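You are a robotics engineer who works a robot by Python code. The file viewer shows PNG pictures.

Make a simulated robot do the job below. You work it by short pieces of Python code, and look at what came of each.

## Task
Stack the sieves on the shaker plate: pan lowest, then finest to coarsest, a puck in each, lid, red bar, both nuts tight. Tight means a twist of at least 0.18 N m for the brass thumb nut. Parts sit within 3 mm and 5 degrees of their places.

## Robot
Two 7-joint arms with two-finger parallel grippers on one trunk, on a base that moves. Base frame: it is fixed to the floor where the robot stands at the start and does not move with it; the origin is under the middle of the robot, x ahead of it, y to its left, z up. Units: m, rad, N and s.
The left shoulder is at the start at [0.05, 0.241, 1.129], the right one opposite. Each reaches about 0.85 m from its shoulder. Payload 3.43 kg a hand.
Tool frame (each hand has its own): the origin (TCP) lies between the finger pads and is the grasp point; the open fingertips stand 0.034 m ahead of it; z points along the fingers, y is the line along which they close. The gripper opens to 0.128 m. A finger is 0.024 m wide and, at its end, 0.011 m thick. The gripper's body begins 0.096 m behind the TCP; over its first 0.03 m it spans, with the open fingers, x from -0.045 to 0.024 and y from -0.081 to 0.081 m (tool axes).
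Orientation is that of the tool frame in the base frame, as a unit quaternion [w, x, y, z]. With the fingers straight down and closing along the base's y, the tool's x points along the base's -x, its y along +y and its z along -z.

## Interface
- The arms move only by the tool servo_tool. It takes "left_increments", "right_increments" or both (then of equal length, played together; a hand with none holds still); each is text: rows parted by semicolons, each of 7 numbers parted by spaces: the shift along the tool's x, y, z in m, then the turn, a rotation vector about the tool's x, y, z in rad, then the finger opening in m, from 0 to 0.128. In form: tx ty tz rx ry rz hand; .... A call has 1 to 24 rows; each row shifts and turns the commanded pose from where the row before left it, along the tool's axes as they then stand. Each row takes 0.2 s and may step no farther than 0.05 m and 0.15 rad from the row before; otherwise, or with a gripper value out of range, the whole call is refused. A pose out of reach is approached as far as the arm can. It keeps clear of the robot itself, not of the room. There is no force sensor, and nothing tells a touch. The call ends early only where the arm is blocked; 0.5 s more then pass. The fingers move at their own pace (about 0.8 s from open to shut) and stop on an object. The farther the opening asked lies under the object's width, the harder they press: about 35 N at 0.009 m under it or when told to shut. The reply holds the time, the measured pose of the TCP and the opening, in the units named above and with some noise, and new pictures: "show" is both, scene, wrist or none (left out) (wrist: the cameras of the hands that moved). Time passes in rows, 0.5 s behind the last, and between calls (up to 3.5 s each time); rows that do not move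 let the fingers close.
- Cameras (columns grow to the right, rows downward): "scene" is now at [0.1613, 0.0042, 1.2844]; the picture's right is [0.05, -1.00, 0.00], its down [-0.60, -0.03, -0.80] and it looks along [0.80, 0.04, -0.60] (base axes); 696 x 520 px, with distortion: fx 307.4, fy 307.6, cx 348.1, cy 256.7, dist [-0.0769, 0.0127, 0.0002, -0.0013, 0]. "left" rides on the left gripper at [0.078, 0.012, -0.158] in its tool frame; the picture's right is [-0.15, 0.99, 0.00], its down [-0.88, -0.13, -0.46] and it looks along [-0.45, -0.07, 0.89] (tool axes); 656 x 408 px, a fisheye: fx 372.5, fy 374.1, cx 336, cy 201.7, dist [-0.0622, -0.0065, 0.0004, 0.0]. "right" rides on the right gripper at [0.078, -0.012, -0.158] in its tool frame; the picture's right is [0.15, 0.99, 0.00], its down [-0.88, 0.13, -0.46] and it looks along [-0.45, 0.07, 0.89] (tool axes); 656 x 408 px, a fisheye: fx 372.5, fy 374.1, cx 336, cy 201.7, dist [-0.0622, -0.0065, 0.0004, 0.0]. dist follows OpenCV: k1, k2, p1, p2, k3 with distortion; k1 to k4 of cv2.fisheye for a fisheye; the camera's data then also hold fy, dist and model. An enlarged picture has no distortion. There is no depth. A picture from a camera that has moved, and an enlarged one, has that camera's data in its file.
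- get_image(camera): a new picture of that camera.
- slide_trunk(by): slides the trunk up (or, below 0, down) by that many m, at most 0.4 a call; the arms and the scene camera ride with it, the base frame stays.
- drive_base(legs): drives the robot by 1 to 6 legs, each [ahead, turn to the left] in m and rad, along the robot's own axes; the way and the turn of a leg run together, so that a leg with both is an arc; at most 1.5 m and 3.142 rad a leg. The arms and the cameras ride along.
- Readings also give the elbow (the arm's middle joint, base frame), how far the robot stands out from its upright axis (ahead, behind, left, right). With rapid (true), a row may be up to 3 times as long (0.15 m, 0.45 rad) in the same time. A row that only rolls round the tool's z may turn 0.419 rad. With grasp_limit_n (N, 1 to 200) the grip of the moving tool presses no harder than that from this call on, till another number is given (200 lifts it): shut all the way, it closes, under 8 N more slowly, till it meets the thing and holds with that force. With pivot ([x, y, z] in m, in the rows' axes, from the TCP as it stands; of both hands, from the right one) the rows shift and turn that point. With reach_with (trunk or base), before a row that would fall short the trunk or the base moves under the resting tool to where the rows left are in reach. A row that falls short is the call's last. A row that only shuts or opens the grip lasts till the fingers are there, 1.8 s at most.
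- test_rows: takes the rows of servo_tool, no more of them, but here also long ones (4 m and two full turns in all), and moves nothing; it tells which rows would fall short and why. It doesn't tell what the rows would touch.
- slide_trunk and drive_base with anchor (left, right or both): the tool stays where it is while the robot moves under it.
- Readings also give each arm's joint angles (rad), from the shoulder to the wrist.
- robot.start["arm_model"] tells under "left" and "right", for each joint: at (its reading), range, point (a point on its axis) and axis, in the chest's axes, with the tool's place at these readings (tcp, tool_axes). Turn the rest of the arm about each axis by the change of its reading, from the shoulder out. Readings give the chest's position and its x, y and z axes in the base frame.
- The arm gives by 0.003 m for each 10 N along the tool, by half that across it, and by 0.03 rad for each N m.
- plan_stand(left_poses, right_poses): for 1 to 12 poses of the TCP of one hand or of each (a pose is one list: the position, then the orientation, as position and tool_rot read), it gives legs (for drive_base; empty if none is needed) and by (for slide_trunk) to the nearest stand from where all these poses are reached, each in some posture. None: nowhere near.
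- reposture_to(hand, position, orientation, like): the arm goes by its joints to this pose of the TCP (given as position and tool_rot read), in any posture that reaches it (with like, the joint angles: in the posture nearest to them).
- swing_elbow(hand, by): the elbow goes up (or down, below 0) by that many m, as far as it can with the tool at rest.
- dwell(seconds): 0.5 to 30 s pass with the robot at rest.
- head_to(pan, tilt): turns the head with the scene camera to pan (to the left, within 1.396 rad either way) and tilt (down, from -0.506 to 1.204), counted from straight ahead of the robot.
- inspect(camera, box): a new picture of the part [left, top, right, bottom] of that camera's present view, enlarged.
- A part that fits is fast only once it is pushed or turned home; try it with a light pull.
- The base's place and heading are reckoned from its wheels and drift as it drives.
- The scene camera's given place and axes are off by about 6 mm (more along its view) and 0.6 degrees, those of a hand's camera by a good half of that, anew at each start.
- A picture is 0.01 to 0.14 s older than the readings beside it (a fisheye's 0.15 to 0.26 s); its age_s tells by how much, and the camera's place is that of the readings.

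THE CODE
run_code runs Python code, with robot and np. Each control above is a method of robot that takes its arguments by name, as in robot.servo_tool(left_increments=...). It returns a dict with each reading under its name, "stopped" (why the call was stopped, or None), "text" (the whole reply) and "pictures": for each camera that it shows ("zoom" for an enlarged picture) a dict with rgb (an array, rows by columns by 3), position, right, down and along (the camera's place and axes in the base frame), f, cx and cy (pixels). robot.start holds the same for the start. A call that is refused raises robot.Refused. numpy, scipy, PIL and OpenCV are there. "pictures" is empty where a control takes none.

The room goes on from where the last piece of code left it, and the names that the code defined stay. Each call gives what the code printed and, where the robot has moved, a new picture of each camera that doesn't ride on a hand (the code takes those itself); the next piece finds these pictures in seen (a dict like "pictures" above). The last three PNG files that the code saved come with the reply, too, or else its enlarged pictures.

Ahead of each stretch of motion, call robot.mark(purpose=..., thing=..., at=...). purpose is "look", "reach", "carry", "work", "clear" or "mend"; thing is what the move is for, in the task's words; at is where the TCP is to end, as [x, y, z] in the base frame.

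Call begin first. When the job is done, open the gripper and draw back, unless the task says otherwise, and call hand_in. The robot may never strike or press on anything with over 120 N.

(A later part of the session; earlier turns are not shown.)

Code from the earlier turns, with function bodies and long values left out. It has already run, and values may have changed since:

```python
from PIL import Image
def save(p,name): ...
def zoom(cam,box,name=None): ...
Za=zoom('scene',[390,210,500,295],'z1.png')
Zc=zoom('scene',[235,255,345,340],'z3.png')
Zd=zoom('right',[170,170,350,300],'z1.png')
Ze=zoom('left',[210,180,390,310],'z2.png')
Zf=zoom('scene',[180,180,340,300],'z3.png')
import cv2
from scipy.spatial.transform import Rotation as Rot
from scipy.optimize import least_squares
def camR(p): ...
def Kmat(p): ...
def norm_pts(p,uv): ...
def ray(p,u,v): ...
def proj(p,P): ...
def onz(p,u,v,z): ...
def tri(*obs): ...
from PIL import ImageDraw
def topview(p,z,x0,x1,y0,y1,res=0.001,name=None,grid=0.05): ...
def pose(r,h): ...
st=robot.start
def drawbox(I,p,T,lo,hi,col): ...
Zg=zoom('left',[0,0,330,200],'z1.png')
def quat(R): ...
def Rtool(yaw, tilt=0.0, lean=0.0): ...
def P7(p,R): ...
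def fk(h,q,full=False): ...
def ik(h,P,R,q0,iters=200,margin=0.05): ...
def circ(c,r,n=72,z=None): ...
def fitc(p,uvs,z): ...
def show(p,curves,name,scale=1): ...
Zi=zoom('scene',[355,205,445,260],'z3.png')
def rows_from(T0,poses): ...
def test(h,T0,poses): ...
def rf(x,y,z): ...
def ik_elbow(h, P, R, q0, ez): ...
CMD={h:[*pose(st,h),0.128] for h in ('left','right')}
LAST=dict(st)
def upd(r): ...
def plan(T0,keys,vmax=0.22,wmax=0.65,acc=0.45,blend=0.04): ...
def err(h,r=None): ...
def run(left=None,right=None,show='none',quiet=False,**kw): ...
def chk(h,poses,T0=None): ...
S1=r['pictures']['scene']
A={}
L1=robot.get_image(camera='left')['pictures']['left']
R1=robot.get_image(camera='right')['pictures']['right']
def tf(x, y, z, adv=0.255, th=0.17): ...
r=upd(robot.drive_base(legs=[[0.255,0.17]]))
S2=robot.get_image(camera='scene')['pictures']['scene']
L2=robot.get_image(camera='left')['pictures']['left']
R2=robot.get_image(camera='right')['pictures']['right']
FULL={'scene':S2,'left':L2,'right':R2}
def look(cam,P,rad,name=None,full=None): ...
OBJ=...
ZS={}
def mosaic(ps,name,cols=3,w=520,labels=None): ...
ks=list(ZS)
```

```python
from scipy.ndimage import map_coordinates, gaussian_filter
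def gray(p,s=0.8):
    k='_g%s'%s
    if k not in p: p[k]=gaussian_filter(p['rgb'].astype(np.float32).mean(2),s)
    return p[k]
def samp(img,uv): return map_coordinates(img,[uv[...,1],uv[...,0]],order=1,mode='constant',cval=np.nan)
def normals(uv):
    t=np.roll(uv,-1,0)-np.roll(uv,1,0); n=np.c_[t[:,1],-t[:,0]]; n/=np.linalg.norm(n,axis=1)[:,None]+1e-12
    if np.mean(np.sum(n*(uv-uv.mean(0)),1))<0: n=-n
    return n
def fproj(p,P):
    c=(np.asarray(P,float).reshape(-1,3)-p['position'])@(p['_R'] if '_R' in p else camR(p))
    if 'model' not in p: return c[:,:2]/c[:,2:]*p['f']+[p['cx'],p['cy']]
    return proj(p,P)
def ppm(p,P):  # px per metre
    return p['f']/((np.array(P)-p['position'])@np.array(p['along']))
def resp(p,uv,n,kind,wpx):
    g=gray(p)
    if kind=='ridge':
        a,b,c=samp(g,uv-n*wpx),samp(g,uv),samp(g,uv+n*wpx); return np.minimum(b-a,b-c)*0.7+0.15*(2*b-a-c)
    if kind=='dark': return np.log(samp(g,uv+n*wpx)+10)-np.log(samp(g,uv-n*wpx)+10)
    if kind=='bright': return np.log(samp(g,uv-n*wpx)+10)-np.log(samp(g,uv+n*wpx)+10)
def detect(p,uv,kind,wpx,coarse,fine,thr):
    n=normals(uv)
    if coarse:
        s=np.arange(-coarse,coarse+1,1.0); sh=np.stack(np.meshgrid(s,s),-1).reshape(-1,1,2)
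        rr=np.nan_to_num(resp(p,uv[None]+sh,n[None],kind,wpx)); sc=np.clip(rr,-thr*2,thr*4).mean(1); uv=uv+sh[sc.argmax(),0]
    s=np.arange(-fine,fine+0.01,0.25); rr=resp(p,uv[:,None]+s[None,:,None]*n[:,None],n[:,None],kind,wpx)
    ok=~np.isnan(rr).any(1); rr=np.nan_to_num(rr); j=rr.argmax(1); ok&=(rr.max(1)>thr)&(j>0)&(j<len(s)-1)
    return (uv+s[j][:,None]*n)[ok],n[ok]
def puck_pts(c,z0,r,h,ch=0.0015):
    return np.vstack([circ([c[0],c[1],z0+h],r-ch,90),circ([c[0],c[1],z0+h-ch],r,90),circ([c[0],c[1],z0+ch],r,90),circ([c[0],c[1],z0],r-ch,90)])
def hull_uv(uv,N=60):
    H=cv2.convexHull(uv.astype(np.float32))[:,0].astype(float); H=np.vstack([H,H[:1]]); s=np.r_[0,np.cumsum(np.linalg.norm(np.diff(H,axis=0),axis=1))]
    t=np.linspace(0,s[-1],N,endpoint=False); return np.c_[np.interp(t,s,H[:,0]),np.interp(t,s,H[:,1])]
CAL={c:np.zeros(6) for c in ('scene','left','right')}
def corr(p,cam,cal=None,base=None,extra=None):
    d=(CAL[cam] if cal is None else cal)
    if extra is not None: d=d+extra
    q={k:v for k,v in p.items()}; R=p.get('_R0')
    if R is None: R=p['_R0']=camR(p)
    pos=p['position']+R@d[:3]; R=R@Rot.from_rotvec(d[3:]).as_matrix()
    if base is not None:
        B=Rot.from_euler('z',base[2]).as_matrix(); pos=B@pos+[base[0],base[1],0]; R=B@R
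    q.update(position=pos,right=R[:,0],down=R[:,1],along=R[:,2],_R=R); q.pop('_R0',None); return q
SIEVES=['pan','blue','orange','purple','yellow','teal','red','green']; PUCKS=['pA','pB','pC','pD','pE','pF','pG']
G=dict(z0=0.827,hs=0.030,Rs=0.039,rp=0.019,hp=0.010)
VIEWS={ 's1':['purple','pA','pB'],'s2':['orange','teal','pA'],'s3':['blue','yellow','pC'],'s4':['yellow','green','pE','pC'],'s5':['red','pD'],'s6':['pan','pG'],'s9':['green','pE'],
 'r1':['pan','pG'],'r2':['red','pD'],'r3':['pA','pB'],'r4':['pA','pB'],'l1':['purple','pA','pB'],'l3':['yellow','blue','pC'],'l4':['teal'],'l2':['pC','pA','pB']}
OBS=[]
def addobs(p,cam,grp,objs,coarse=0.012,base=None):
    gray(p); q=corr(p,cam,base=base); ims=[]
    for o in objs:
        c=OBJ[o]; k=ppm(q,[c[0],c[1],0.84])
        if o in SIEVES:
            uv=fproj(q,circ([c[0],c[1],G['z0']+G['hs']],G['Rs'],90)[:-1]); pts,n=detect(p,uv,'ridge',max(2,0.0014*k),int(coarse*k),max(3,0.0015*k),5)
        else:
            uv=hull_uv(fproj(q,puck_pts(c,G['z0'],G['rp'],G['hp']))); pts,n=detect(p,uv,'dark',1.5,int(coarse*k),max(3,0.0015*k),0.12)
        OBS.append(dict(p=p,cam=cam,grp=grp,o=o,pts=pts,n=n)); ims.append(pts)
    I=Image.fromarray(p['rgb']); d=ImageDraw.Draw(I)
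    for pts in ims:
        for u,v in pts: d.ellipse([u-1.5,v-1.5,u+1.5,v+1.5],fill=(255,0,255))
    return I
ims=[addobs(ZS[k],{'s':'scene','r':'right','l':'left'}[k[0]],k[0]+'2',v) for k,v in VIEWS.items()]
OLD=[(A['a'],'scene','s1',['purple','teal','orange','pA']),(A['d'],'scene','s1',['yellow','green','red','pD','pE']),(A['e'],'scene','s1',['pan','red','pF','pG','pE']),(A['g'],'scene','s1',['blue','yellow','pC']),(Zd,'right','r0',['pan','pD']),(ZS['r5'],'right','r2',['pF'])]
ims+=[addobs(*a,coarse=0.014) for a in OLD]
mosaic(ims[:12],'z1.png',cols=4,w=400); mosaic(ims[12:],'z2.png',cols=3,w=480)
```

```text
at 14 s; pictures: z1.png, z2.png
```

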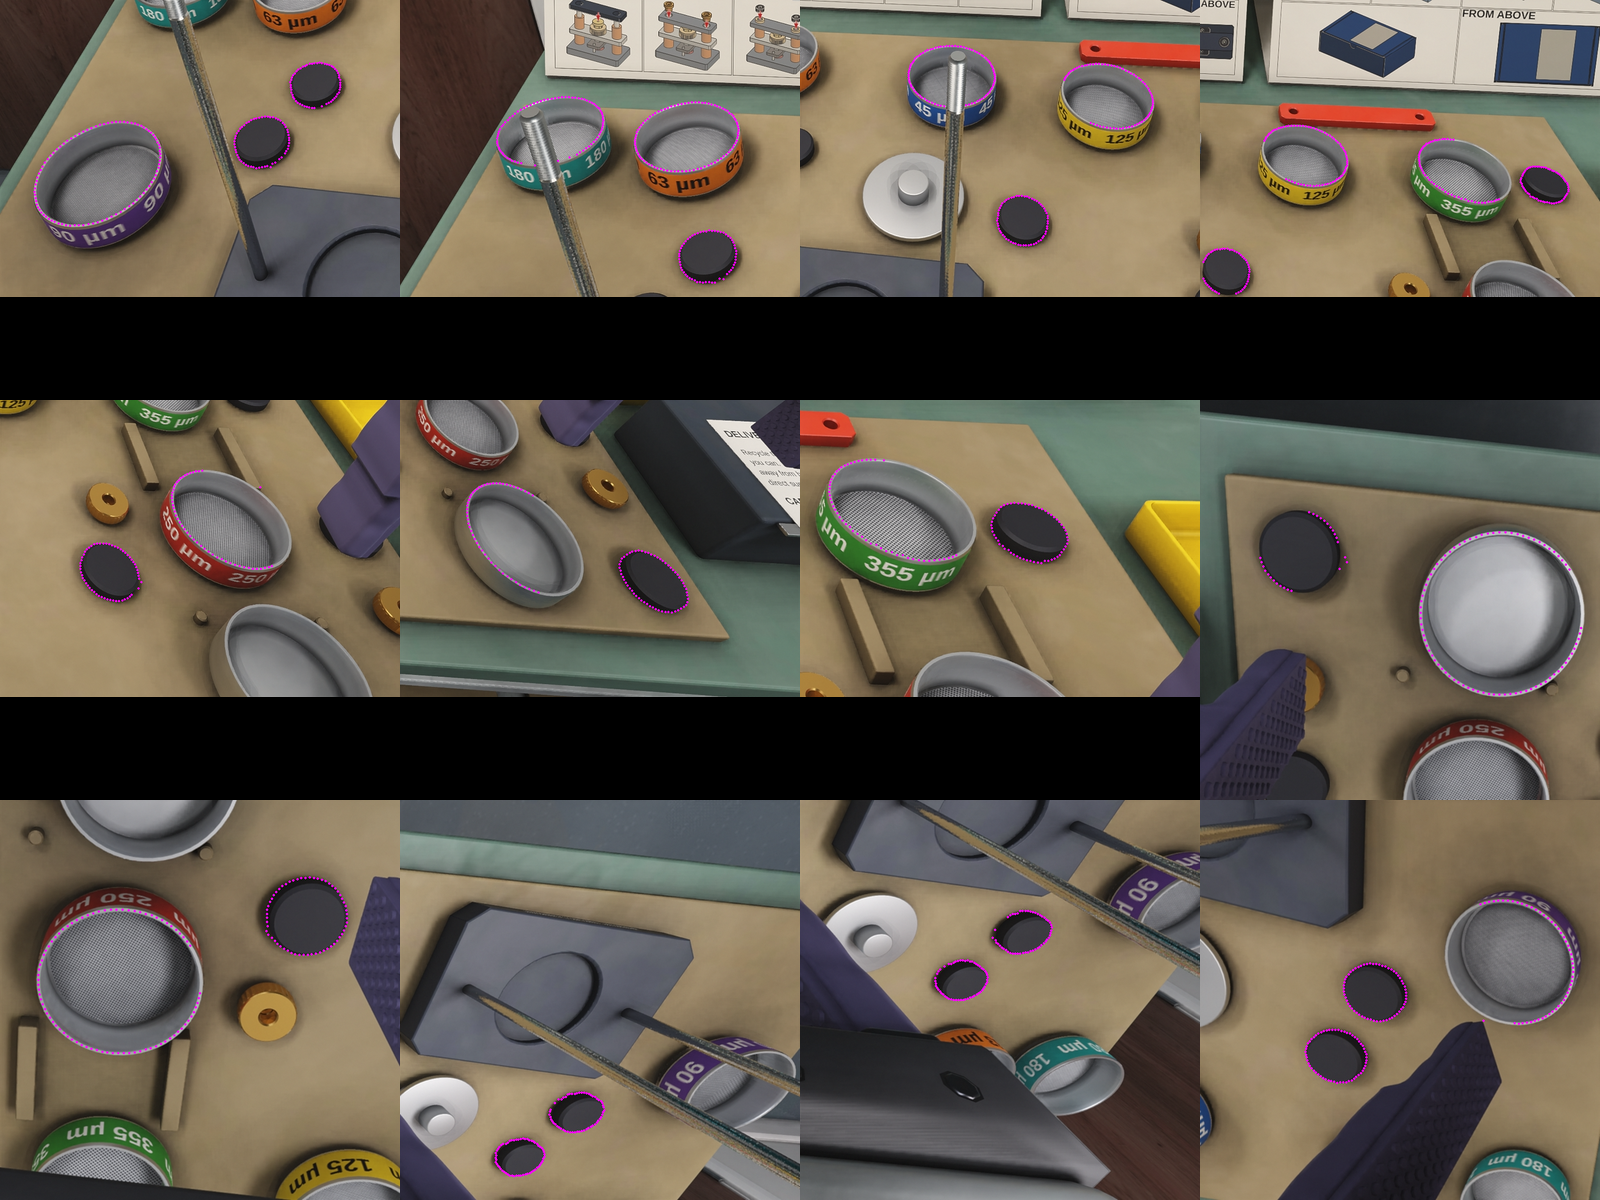

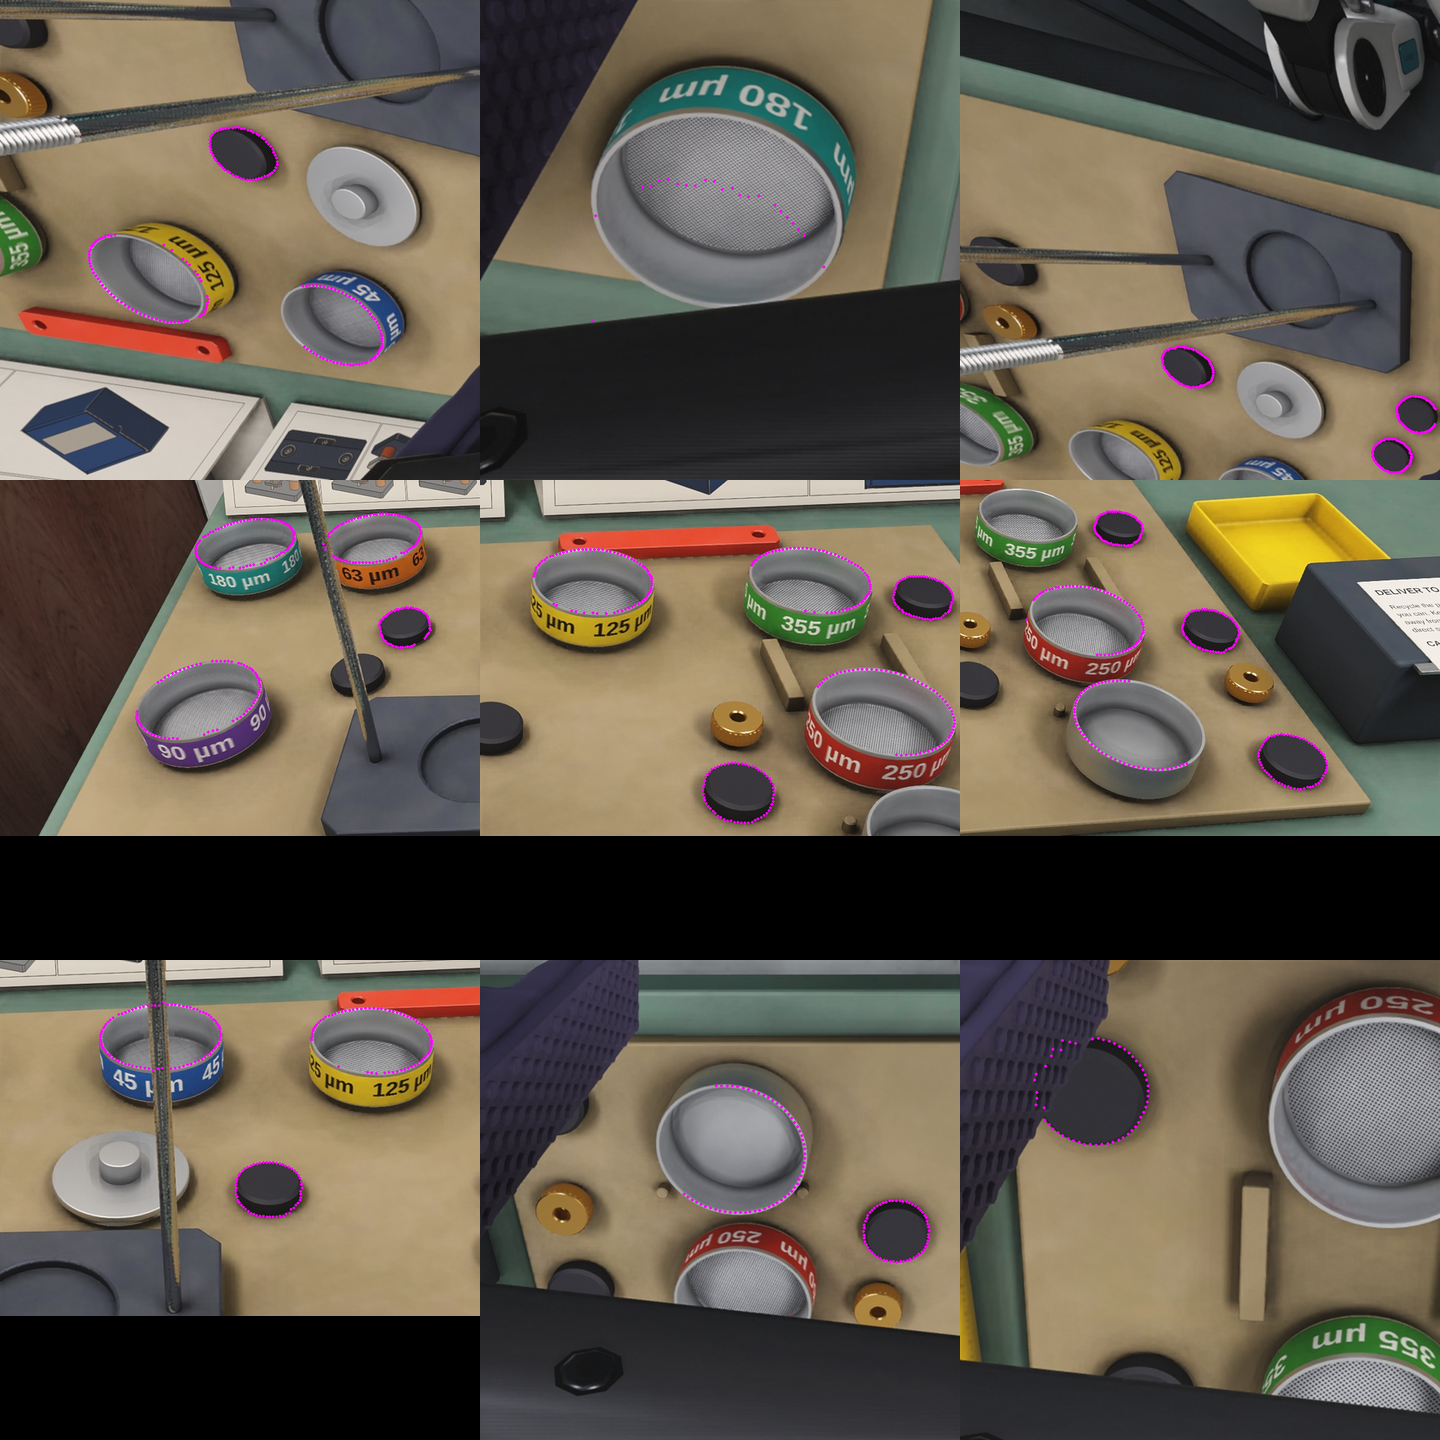

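```python
PRE={'s1','r0','l0','r1','l1','s0'}
BASE=np.zeros(3); EXTRA={}
PTS={}; POBS=[]   # manual points: PTS[name]=xyz ; POBS=(p,cam,grp,name,u,v,sigma)
ZOBJ={}
def objres(q,ob,c,G):
    pts,n,o=ob['pts'],ob['n'],ob['o']
    if o in SIEVES or o.startswith('rim'):
        z=G['z0']+G['hs'] if len(c)==2 else c[2]
        uv=fproj(q,circ([c[0],c[1],z],G['Rs'],180))
    else: uv=fproj(q,puck_pts(c,G['z0'] if len(c)==2 else c[2],G['rp'],G['hp']))
    return ((n@uv.T).max(1)-np.sum(n*pts,1))/q['f']*1000   # mrad
def ba(verbose=True,extra_res=None):
    global BASE
    objs=sorted({ob['o'] for ob in OBS}); grps=sorted({ob['grp'] for ob in OBS}|{o[2] for o in POBS}); pn=sorted(PTS); gk=list(G)
    x0=np.r_[np.concatenate([CAL[c] for c in CAL]),BASE,[G[k] for k in gk],np.concatenate([OBJ[o] for o in objs]),np.concatenate([EXTRA.get(g,np.zeros(6)) for g in grps]),np.concatenate([PTS[k] for k in pn]) if pn else []]
    def unpack(x):
        i=0; cal={}
        for c in CAL: cal[c]=x[i:i+6]; i+=6
        base=x[i:i+3]; i+=3; g=dict(zip(gk,x[i:i+len(gk)])); i+=len(gk); ob={}
        for o in objs: m=len(OBJ[o]); ob[o]=x[i:i+m]; i+=m
        ex={}
        for k in grps: ex[k]=x[i:i+6]; i+=6
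        pt={}
        for k in pn: pt[k]=x[i:i+3]; i+=3
        return cal,base,g,ob,ex,pt
    cache={}
    def f(x,detail=False):
        cal,base,g,ob,ex,pt=unpack(x); out=[]; det=[]
        gv=np.array(list(g.values())).tobytes()
        for i,o in enumerate(OBS):
            if len(o['pts'])<8: continue
            b=base if o['grp'] in PRE else None
            key=cal[o['cam']].tobytes()+ex[o['grp']].tobytes()+ob[o['o']].tobytes()+gv+(b.tobytes() if b is not None else b'')
            if i in cache and key in cache[i]: e=cache[i][key]
            else:
                e=objres(corr(o['p'],o['cam'],cal[o['cam']],b,ex[o['grp']]),o,ob[o['o']],g); cc=cache.setdefault(i,{})
                if len(cc)>60: cc.clear()
                cc[key]=e
            det.append((o['grp'],o['o'],len(e),round(float(np.median(np.abs(e))),2)))
            e=e/0.6; e=np.sign(e)*np.sqrt(np.log1p(e**2)); out.append(e*np.sqrt(8/max(len(e),40)))
        for (p,cam,grp,nm,u,v,sg) in POBS:
            q=corr(p,cam,cal[cam],base if grp in PRE else None,ex[grp]); e=fproj(q,pt[nm])[0]-[u,v]; det.append((grp,nm,e.round(1).tolist())); e=e/sg; out.append(np.sign(e)*np.sqrt(4*np.log1p(e**2/4)))
        out.append(cal['scene']/[.004,.004,.007,.007,.007,.007]); out+= [cal[h]/[.0022,.0022,.0035,.004,.004,.004] for h in ('left','right')]
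        out.append(base/[.01,.01,.02]); out+=[ex[k]/[.0004,.0004,.0004,.0007,.0007,.0007] for k in grps]
        out.append([(g['hs']-0.03)/0.004,(g['hp']-0.01)/0.002])
        if extra_res: out.append(extra_res(cal,g,ob,pt))
        return det if detail else np.concatenate(out)
    s=least_squares(f,x0,x_scale=0.001,diff_step=None,max_nfev=25,method='trf')
    cal,BASE,g,ob,ex,pt=unpack(s.x); CAL.update(cal); G.update(g); OBJ.update(ob); EXTRA.update(ex); PTS.update(pt)
    sd=unpack(np.sqrt(np.diag(np.linalg.inv(s.jac.T@s.jac+1e-6*np.eye(len(x0))))))
    if verbose:
        print('cost',s.cost)
        for c in CAL: print(c,(CAL[c]*1000).round(1),'+-',(sd[0][c]*1000).round(1))
        print('base',BASE,{k:(round(v,4),round(sd[2][k],4)) for k,v in G.items()})
    return f(s.x,True),sd
def redetect(coarse=0.0):
    ims=[]
    for ob in OBS:
        p=ob['p']; q=corr(p,ob['cam'],base=BASE if ob['grp'] in PRE else None,extra=EXTRA.get(ob['grp'])); c=OBJ[ob['o']]; o=ob['o']
        k=ppm(q,[c[0],c[1],0.84 if len(c)==2 else c[2]])
        if o in SIEVES or o.startswith('rim'):
            uv=fproj(q,circ([c[0],c[1],G['z0']+G['hs'] if len(c)==2 else c[2]],G['Rs'],90)[:-1]); ob['pts'],ob['n']=detect(p,uv,'ridge',max(2,0.0014*k),int(coarse*k),max(3,0.0012*k),5)
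        else:
            uv=hull_uv(fproj(q,puck_pts(c,G['z0'] if len(c)==2 else c[2],G['rp'],G['hp']))); ob['pts'],ob['n']=detect(p,uv,'dark',1.5,int(coarse*k),max(3,0.0012*k),0.12)
import time
t=time.time(); G['Rs']=0.038; redetect(0.016); d,sd=ba(); print(time.time()-t)
redetect(0.004); d,sd=ba(); redetect(0); d,sd=ba(); print(d); print({k:np.round(v,4).tolist() for k,v in OBJ.items()}); print(time.time()-t)
```

```text
cost 72.86506296845158
scene [-1.7  5.9 -1.  -3.4  5.2 -9.6] +- [1.6 1.7 2.3 1.1 2.  1.5]
left [ 0.2  0.1 -4.2 -3.8  3.1  3.8] +- [1.9 1.7 2.4 1.6 1.6 2.1]
right [-0.6  1.6  2.4 -3.4  2.4  3.5] +- [1.9 1.7 2.3 1.8 1.5 2.1]
base [-0.0029  0.0007 -0.0037] {'z0': (np.float64(0.8138), np.float64(0.0027)), 'hs': (np.float64(0.0319), np.float64(0.0002)), 'Rs': (np.float64(0.0387), np.float64(0.0002)), 'rp': (np.float64(0.0189), np.float64(0.0001)), 'hp': (np.float64(0.0115), np.float64(0.0002))}
37.08259057998657
cost 74.76863867914335
scene [-1.6  5.9 -1.  -3.5  5.2 -9.5] +- [1.6 1.7 2.3 1.1 2.  1.5]
left [ 0.3  0.2 -4.1 -3.8  2.9  3.9] +- [1.9 1.7 2.4 1.6 1.6 2.1]
right [-0.6  1.5  2.4 -3.4  2.2  3.4] +- [1.9 1.7 2.3 1.8 1.5 2.1]
base [-0.0029  0.0007 -0.0037] {'z0': (np.float64(0.8137), np.float64(0.0027)), 'hs': (np.float64(0.0319), np.float64(0.0002)), 'Rs': (np.float64(0.0387), np.float64(0.0002)), 'rp': (np.float64(0.0189), np.float64(0.0001)), 'hp': (np.float64(0.0115), np.float64(0.0002))}
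cost 72.61490181364806
scene [-1.7  5.9 -1.  -3.5  5.2 -9.5] +- [1.6 1.7 2.3 1.1 2.  1.5]
left [ 0.3  0.1 -4.1 -3.7  2.9  4. ] +- [1.9 1.7 2.4 1.6 1.6 2.1]
right [-0.6  1.6  2.4 -3.1  2.4  3.5] +- [1.9 1.7 2.3 1.8 1.5 2.1]
base [-0.0028  0.0007 -0.0037] {'z0': (np.float64(0.8138), np.float64(0.0027)), 'hs': (np.float64(0.0319), np.float64(0.0002)), 'Rs': (np.float64(0.0387), np.float64(0.0002)), 'rp': (np.float64(0.0189), np.float64(0.0001)), 'hp': (np.float64(0.0115), np.float64(0.0002))}
[('s2', 'purple', 90, 0.13), ('s2', 'pA', 59, 0.19), ('s2', 'pB', 58, 0.2), ('s2', 'orange', 90, 0.17), ('s2', 'teal', 77, 0.34), ('s2', 'pA', 58, 0.22), ('s2', 'blue', 84, 0.21), ('s2', 'yellow', 90, 0.22), ('s2', 'pC', 60, 0.19), ('s2', 'yellow', 90, 0.23), ('s2', 'green', 90, 0.22), ('s2', 'pE', 60, 0.21), ('s2', 'pC', 51, 0.23), ('s2', 'red', 90, 0.22), ('s2', 'pD', 57, 0.19), ('s2', 'pan', 90, 0.25), ('s2', 'pG', 60, 0.27), ('s2', 'green', 88, 0.23), ('s2', 'pE', 60, 0.14), ('r2', 'pan', 90, 0.17), ('r2', 'pG', 60, 0.19), ('r2', 'red', 90, 0.15), ('r2', 'pD', 57, 0.17), ('r2', 'pA', 58, 0.26), ('r2', 'pB', 55, 0.29), ('r2', 'pA', 58, 0.25), ('r2', 'pB', 53, 0.27), ('l2', 'purple', 90, 0.12), ('l2', 'pA', 60, 0.25), ('l2', 'pB', 60, 0.19), ('l2', 'yellow', 90, 0.38), ('l2', 'blue', 90, 0.36), ('l2', 'pC', 60, 0.38), ('l2', 'teal', 90, 0.2), ('l2', 'pC', 60, 0.48), ('l2', 'pA', 60, 0.47), ('l2', 'pB', 53, 0.48), ('s1', 'purple', 66, 0.28), ('s1', 'teal', 80, 0.37), ('s1', 'orange', 80, 0.19), ('s1', 'pA', 59, 0.2), ('s1', 'yellow', 89, 0.28), ('s1', 'green', 89, 0.28), ('s1', 'red', 89, 0.17), ('s1', 'pD', 60, 0.17), ('s1', 'pE', 60, 0.16), ('s1', 'pan', 90, 0.17), ('s1', 'red', 89, 0.19), ('s1', 'pF', 60, 0.2), ('s1', 'pG', 60, 0.18), ('s1', 'pE', 60, 0.18), ('s1', 'blue', 88, 0.28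), ('s1', 'yellow', 88, 0.28), ('s1', 'pC', 56, 0.16), ('r0', 'pan', 90, 0.13), ('r0', 'pD', 60, 0.2), ('r2', 'pF', 50, 0.1)]
{'purple': [0.6078, 0.3305], 'teal': [0.7967, 0.374], 'orange': [0.8116, 0.27], 'blue': [0.8122, 0.1023], 'yellow': [0.8155, -0.0346], 'green': [0.8255, -0.1776], 'red': [0.6908, -0.1969], 'pan': [0.5891, -0.2074], 'pA': [0.7246, 0.2248], 'pB': [0.6669, 0.2449], 'pC': [0.6934, 0.0265], 'pD': [0.6462, -0.1133], 'pE': [0.8473, -0.2625], 'pF': [0.7148, -0.2986], 'pG': [0.5866, -0.3103], 'n1': [0.7, -0.112], 'n2': [0.652, -0.292], 'lid': [0.698, 0.117]}
59.380722761154175
at 14 s; pictures: none, as the robot has not moved
```

```python
def C(p,cam,grp): return corr(p,cam,base=BASE if grp in PRE else None,extra=EXTRA.get(grp))
print('rodL base',tri((C(Zc,'scene','s1'),147,301),(C(Ze,'left','l0'),458,296)))
print('rodR base',tri((C(Zc,'scene','s1'),552,293),(C(Ze,'left','l0'),146,360)))
print('rodL top',tri((C(Zf,'scene','s1'),217,31),(C(ZS['s8'],'scene','s2'),172,183)))
print('rodR top',tri((C(Zf,'scene','s1'),595,27),(C(ZS['s8'],'scene','s2'),582,214)))
ZS['s10']=look('scene',[0.57,0.137,0.84],0.075); ZS['r6']=look('right',[0.57,0.137,0.84],0.075); ZS['l5']=look('left',[0.57,0.137,0.84],0.075)
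save(ZS['s10'],'z1.png'); save(ZS['r6'],'z2.png'); save(ZS['l5'],'z3.png')
```

```text
rodL base (array([0.5683, 0.2014, 0.8345]), [0.0005, 0.0005])
rodR base (array([0.58  , 0.0693, 0.8338]), [0.0004, 0.0004])
rodL top (array([0.568 , 0.2004, 1.0874]), [0.0002, 0.0002])
rodR top (array([0.5807, 0.0693, 1.087 ]), [0.0001, 0.0001])
at 14 s; pictures: z1.png, z2.png, z3.png
```

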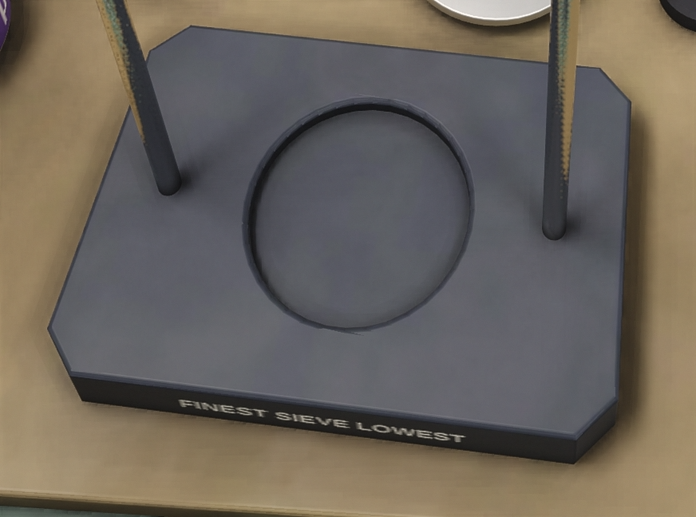

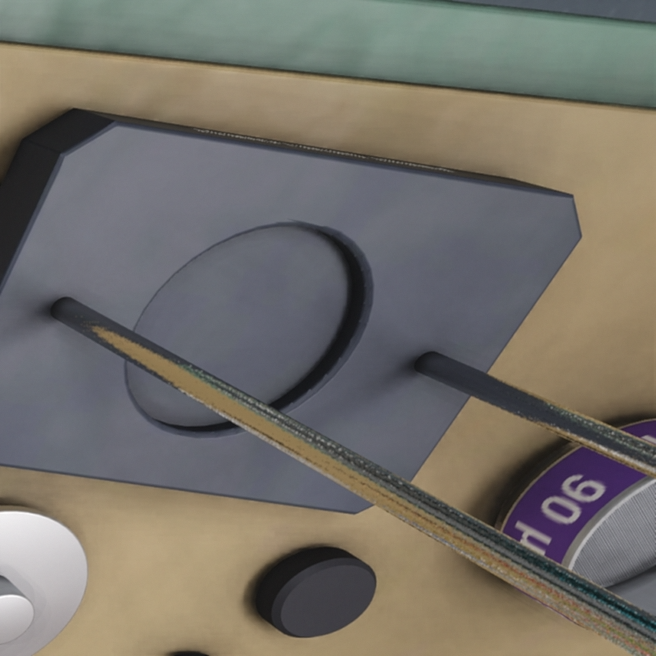

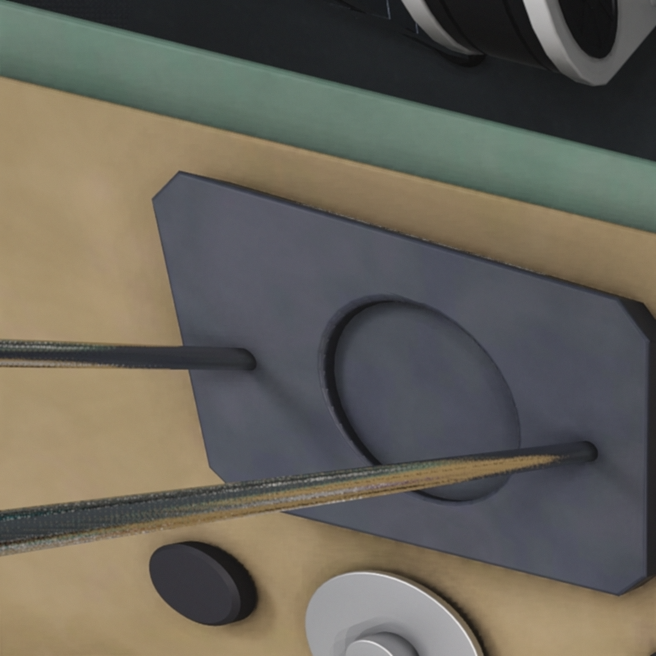

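```python
RL=np.array([0.5681,0.2009]); RR=np.array([0.5804,0.0693]); CEN=(RL+RR)/2; ZP=0.834; ZT=1.087
ims=[]
for k,cam in (('s10','scene'),('r6','right'),('l5','left')):
    q=C(ZS[k],cam,k[0]+'2')
    show(q,[circ([*CEN,ZP],0.0395),circ([*CEN,ZP-0.007],0.0375),circ([*RL,ZP],0.004),circ([*RR,ZP],0.004),np.array([[*RL,ZP],[*RL,ZP+0.15]]),np.array([[*RR,ZP],[*RR,ZP+0.15]])],'t.png',1.2); ims.append(Image.open('t.png').copy())
mosaic(ims,'z1.png',cols=3,w=640)
FT={}
for h,grp in (('left','l2'),('right','r2')):
    p,R=pose(LAST,h); w=LAST[h+'_width']; ims=[]
    for s in (-1,1):
        Z=look(h,p+R@[0,s*(w/2+0.003),0.022],0.026); FT[h,s]=Z; q=C(Z,h,grp)
        box=np.array([[-0.012,s*w/2,0.0],[-0.012,s*w/2,0.034],[0.012,s*w/2,0.034],[0.012,s*w/2,0]])@R.T+p
        box2=np.array([[0.012,s*w/2,0.034],[0.012,s*(w/2+0.011),0.034],[0.012,s*(w/2+0.011),0.0]])@R.T+p
        show(q,[box,box2],'t.png'); ims.append(Image.open('t.png').copy())
    mosaic(ims,'z2.png' if h=='left' else 'z3.png',cols=2,w=656)
```

```text
at 14 s; pictures: z2.png, t.png, z3.png
```

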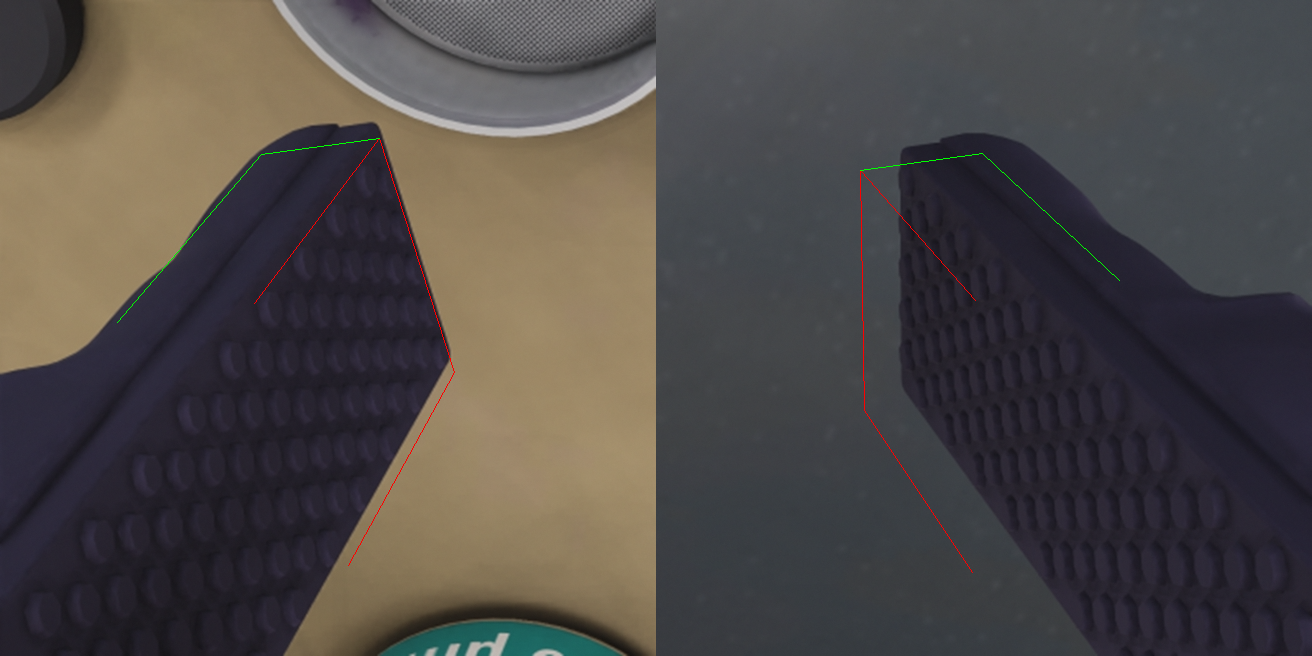

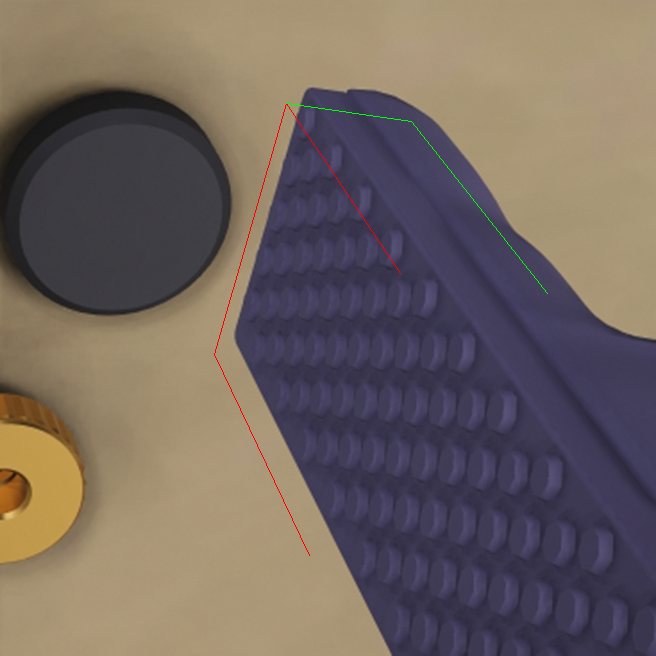

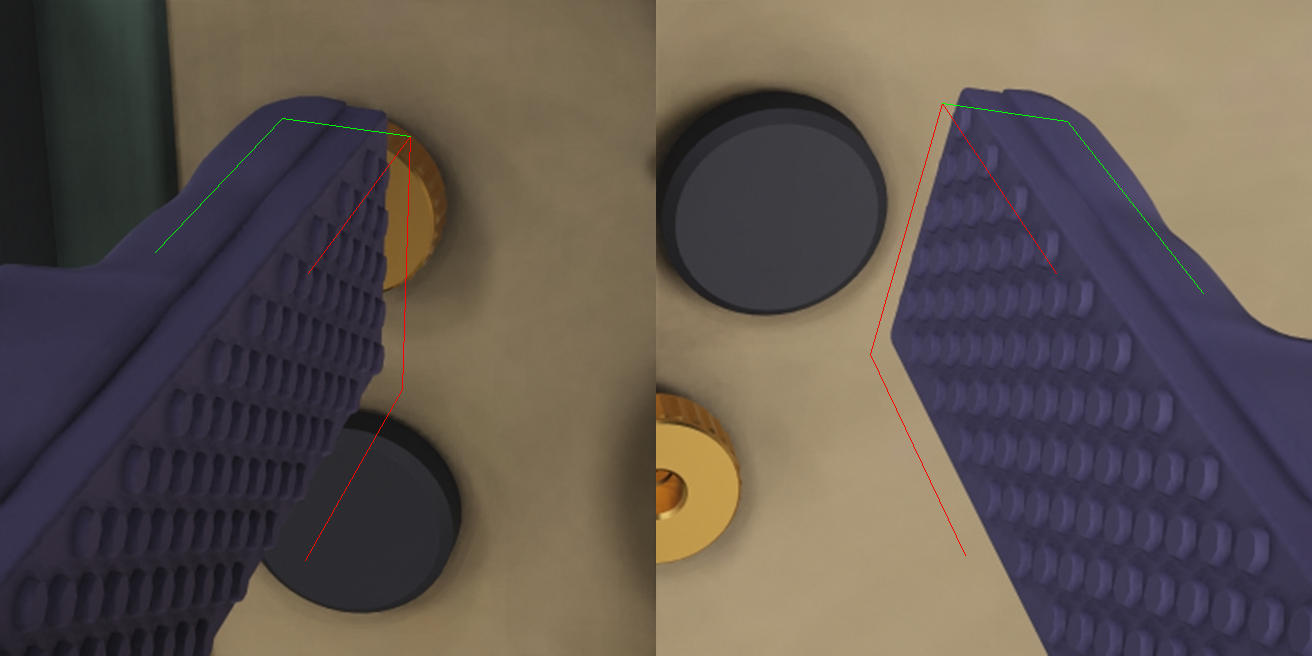

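```python
def show(p,curves,name=None,scale=1):
    I=Image.fromarray(p['rgb']); 
    if scale!=1: I=I.resize((int(I.width*scale),int(I.height*scale)),Image.BICUBIC)
    d=ImageDraw.Draw(I); cols=[(255,0,0),(0,255,0),(0,120,255),(255,255,0),(255,0,255),(0,255,255)]
    for i,c in enumerate(curves):
        uv=(fproj(p,c)+0.5)*scale-0.5
        if len(uv)==1: u,v=uv[0]; d.ellipse([u-2,v-2,u+2,v+2],outline=cols[i%6])
        else: d.line([tuple(q) for q in uv],fill=cols[i%6])
    if name: I.save(name)
    return I
FOBS=[]  # (pic,cam,grp or None,T,w,sx,sy,u,v,sigma)
TL2,TR2=pose(LAST,'left'),pose(LAST,'right')
for h,T,w,lst in (('left',TL2,0.1279,[(-1,1,378,123,2),(-1,-1,451,358,2.5),(1,1,246,149,2),(1,-1,247,387,4)]),('right',TR2,0.1049,[(-1,1,386,112,2),(-1,-1,379,374,5),(1,1,307,88,2),(1,-1,235,337,2.5)])):
    for s,sx,u,v,sg in lst: FOBS.append((FT[h,s],h,None,T,w,sx,s,u,v,sg))
FOBS.append((Za,'scene','s1',pose(st,'right'),0.128,1,1,197,407,5))
FOBS.append((Zd,'right',None,pose(st,'right'),0.128,-1,-1,215,100,4))
G.update(dl=0.001,fx=0.0,fa=0.012)
def fres(cal,g,ob,pt,detail=False):
    out=[]
    for p,cam,grp,T,w,sx,s,u,v,sg in FOBS:
        q=corr(p,cam,cal[cam]); P=T[0]+T[1]@np.array([g['fx']+sx*g['fa'],s*(w/2+g['dl']),0.034])
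        e=fproj(q,P)[0]-[u,v]; out.append(e if detail else e/sg)
    if detail: return np.round(out,1).tolist()
    out.append([(g['dl']-0.001)/0.001,g['fx']/0.0005,(g['fa']-0.012)/0.0005]); return np.concatenate(out)
print(fres(CAL,G,None,None,True))
PTS.update(rLt=np.r_[RL,ZT],rRt=np.r_[RR,ZT],rLb=np.r_[RL,ZP],rRb=np.r_[RR,ZP])
POBS+=[(Zf,'scene','s1','rLt',217,31,1.5),(ZS['s8'],'scene','s2','rLt',172,183,1.2),(Zf,'scene','s1','rRt',595,27,1.5),(ZS['s8'],'scene','s2','rRt',582,214,1.2),
 (Zc,'scene','s1','rLb',147,301,2.5),(Ze,'left','l0','rLb',458,297,2),(Zc,'scene','s1','rRb',552,292,2.5),(Ze,'left','l0','rRb',146,361,2),
 (ZS['s10'],'scene','s2','rLb',170,184,2),(ZS['s10'],'scene','s2','rRb',554,229,2),(ZS['r6'],'right','r2','rRb',64,309,2),(ZS['r6'],'right','r2','rLb',428,364,2),(ZS['l5'],'left','l2','rRb',246,359,2),(ZS['l5'],'left','l2','rLb',586,451,2)]
def xres(cal,g,ob,pt):
    return np.r_[fres(cal,g,ob,pt),(pt['rLt'][:2]-pt['rLb'][:2])/0.0003,(pt['rRt'][:2]-pt['rRb'][:2])/0.0003,(pt['rLt'][2]-pt['rRt'][2])/0.0002,(pt['rLb'][2]-pt['rRb'][2])/0.0002]
d,sd=ba(extra_res=xres); print(d[-14:]); print(fres(CAL,G,None,None,True)); print(PTS); print({k:np.round(v,4).tolist() for k,v in OBJ.items()})
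```

```text
[[-8.6, 16.9], [-6.7, 16.1], [-29.8, 20.5], [-28.0, 22.5], [12.7, 24.9], [12.4, 15.4], [-9.9, 19.5], [-10.2, 20.8], [-6.7, -1.2], [9.9, 5.6]]
cost 82.30307115064406
scene [-1.6  5.9  2.6 -3.4  5.4 -9.5] +- [0.6 0.8 1.1 1.  1.2 0.8]
left [-1.5  1.3 -1.6 -4.4  3.3  4.3] +- [0.3 0.5 1.1 1.4 1.1 0.9]
right [-0.4  2.9  5.4 -3.3  2.2  3.7] +- [0.3 0.6 1.2 1.5 1.1 1. ]
base [-0.0021  0.0014 -0.0042] {'z0': (np.float64(0.8129), np.float64(0.0011)), 'hs': (np.float64(0.0318), np.float64(0.0002)), 'Rs': (np.float64(0.0386), np.float64(0.0001)), 'rp': (np.float64(0.0188), np.float64(0.0)), 'hp': (np.float64(0.0115), np.float64(0.0002)), 'dl': (np.float64(0.0012), np.float64(0.0003)), 'fx': (np.float64(0.0002), np.float64(0.0005)), 'fa': (np.float64(0.0119), np.float64(0.0001))}
[('s1', 'rLt', [-0.9, -0.7]), ('s2', 'rLt', [0.5, -0.3]), ('s1', 'rRt', [0.3, -0.1]), ('s2', 'rRt', [-0.2, 0.9]), ('s1', 'rLb', [1.1, -0.8]), ('l0', 'rLb', [0.0, 0.7]), ('s1', 'rRb', [-0.3, -1.4]), ('l0', 'rRb', [1.0, 1.0]), ('s2', 'rLb', [-0.6, -0.2]), ('s2', 'rRb', [-0.9, -1.9]), ('r2', 'rRb', [-0.8, -1.2]), ('r2', 'rLb', [-0.6, -2.9]), ('l2', 'rRb', [-0.6, -0.7]), ('l2', 'rLb', [1.5, -1.2])]
[[-0.8, -0.5], [0.9, -0.4], [-0.2, -0.0], [-0.0, 3.1], [-0.3, 1.9], [0.2, -5.6], [0.3, -1.1], [-0.6, 1.9], [-3.6, 0.3], [2.2, -6.0]]
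{'rLt': array([0.5706, 0.2003, 1.0858]), 'rRt': array([0.5822, 0.0693, 1.0859]), 'rLb': array([0.5707, 0.2003, 0.8349]), 'rRb': array([0.582 , 0.0693, 0.8349])}
{'purple': [0.6102, 0.3299], 'teal': [0.7988, 0.3733], 'orange': [0.8136, 0.2695], 'blue': [0.8141, 0.1022], 'yellow': [0.8174, -0.0343], 'green': [0.8273, -0.177], 'red': [0.6929, -0.1961], 'pan': [0.5915, -0.2066], 'pA': [0.7267, 0.2244], 'pB': [0.6692, 0.2445], 'pC': [0.6956, 0.0267], 'pD': [0.6485, -0.1127], 'pE': [0.8491, -0.2617], 'pF': [0.7168, -0.2976], 'pG': [0.5889, -0.3092], 'n1': [0.7, -0.112], 'n2': [0.652, -0.292], 'lid': [0.698, 0.117]}
at 14 s; pictures: none, as the robot has not moved
```

```python
RL=PTS['rLb'][:2].copy(); RR=PTS['rRb'][:2].copy(); CEN=(RL+RR)/2; ZP=0.835; ZT=1.086; z0=G['z0']; zr=z0+G['hs']
def crop(I,p,P,rad,out=700):
    u,v=fproj(p,P)[0]; k=ppm(p,P)*rad; return I.crop((int(u-k),int(v-k*0.8),int(u+k),int(v+k*0.8)))
def showc(p,P,rad,curves,out=760):
    u,v=fproj(p,P)[0]; k=ppm(p,P)*rad; s=out/(2*k); x0,y0=int(u-k),int(v-k*0.85)
    q=dict(p); q['rgb']=np.array(Image.fromarray(p['rgb']).crop((x0,y0,x0+int(2*k),y0+int(1.7*k)))); q['cx']=p['cx']-x0; q['cy']=p['cy']-y0
    return show(q,curves,None,s)
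c=OBJ['yellow']; q=C(Zi,'scene','s1') ; q['position']=q['position']+[0,0,0]
q=C(A['d'],'scene','s1')
i1=showc(q,[*c,0.83],0.05,[circ([*c,zr],0.0398),circ([*c,zr-0.026],0.0398)[27:46],circ([*c,z0],0.037)[27:46],circ([*c,z0+0.006],0.0375)])
c=OBJ['red']; q=C(ZS['r2'],'right','r2')
i2=showc(q,[*c,0.83],0.05,[circ([*c,zr],0.0398),circ([*c,zr-0.026],0.0398),circ([*c,zr],0.0375),circ([*c,z0+0.006],0.0375)])
c=OBJ['pan']; q=C(A['e'],'scene','s1')
i3=showc(q,[*c,0.83],0.055,[circ([*c,zr],0.0398),circ([*c,zr-0.026],0.0398)[20:50],circ([*c,z0],0.037)[20:50],circ([*c,z0+0.006],0.0375)])
c=OBJ['green']; q=C(ZS['s9'],'scene','s2')
i4=showc(q,[*c,0.83],0.055,[circ([*c,zr],0.0398),circ([*c,zr-0.026],0.0398)[20:50],circ([*c,zr],0.0375),circ([*c,z0+0.006],0.0375)])
mosaic([i1,i2,i3,i4],'z1.png',cols=2,w=760)
ims=[]
for k,cam in (('s10','scene'),('r6','right'),('l5','left')):
    q=C(ZS[k],cam,k[0]+'2')
    ims.append(showc(q,[*CEN,ZP],0.075,[circ([*CEN,ZP],0.0395),circ([*CEN,ZP-0.007],0.0375),circ([*RL,ZP],0.004),circ([*RR,ZP],0.004)]))
mosaic(ims,'z2.png',cols=2,w=760)
```

```text
at 14 s; pictures: z1.png, z2.png
```

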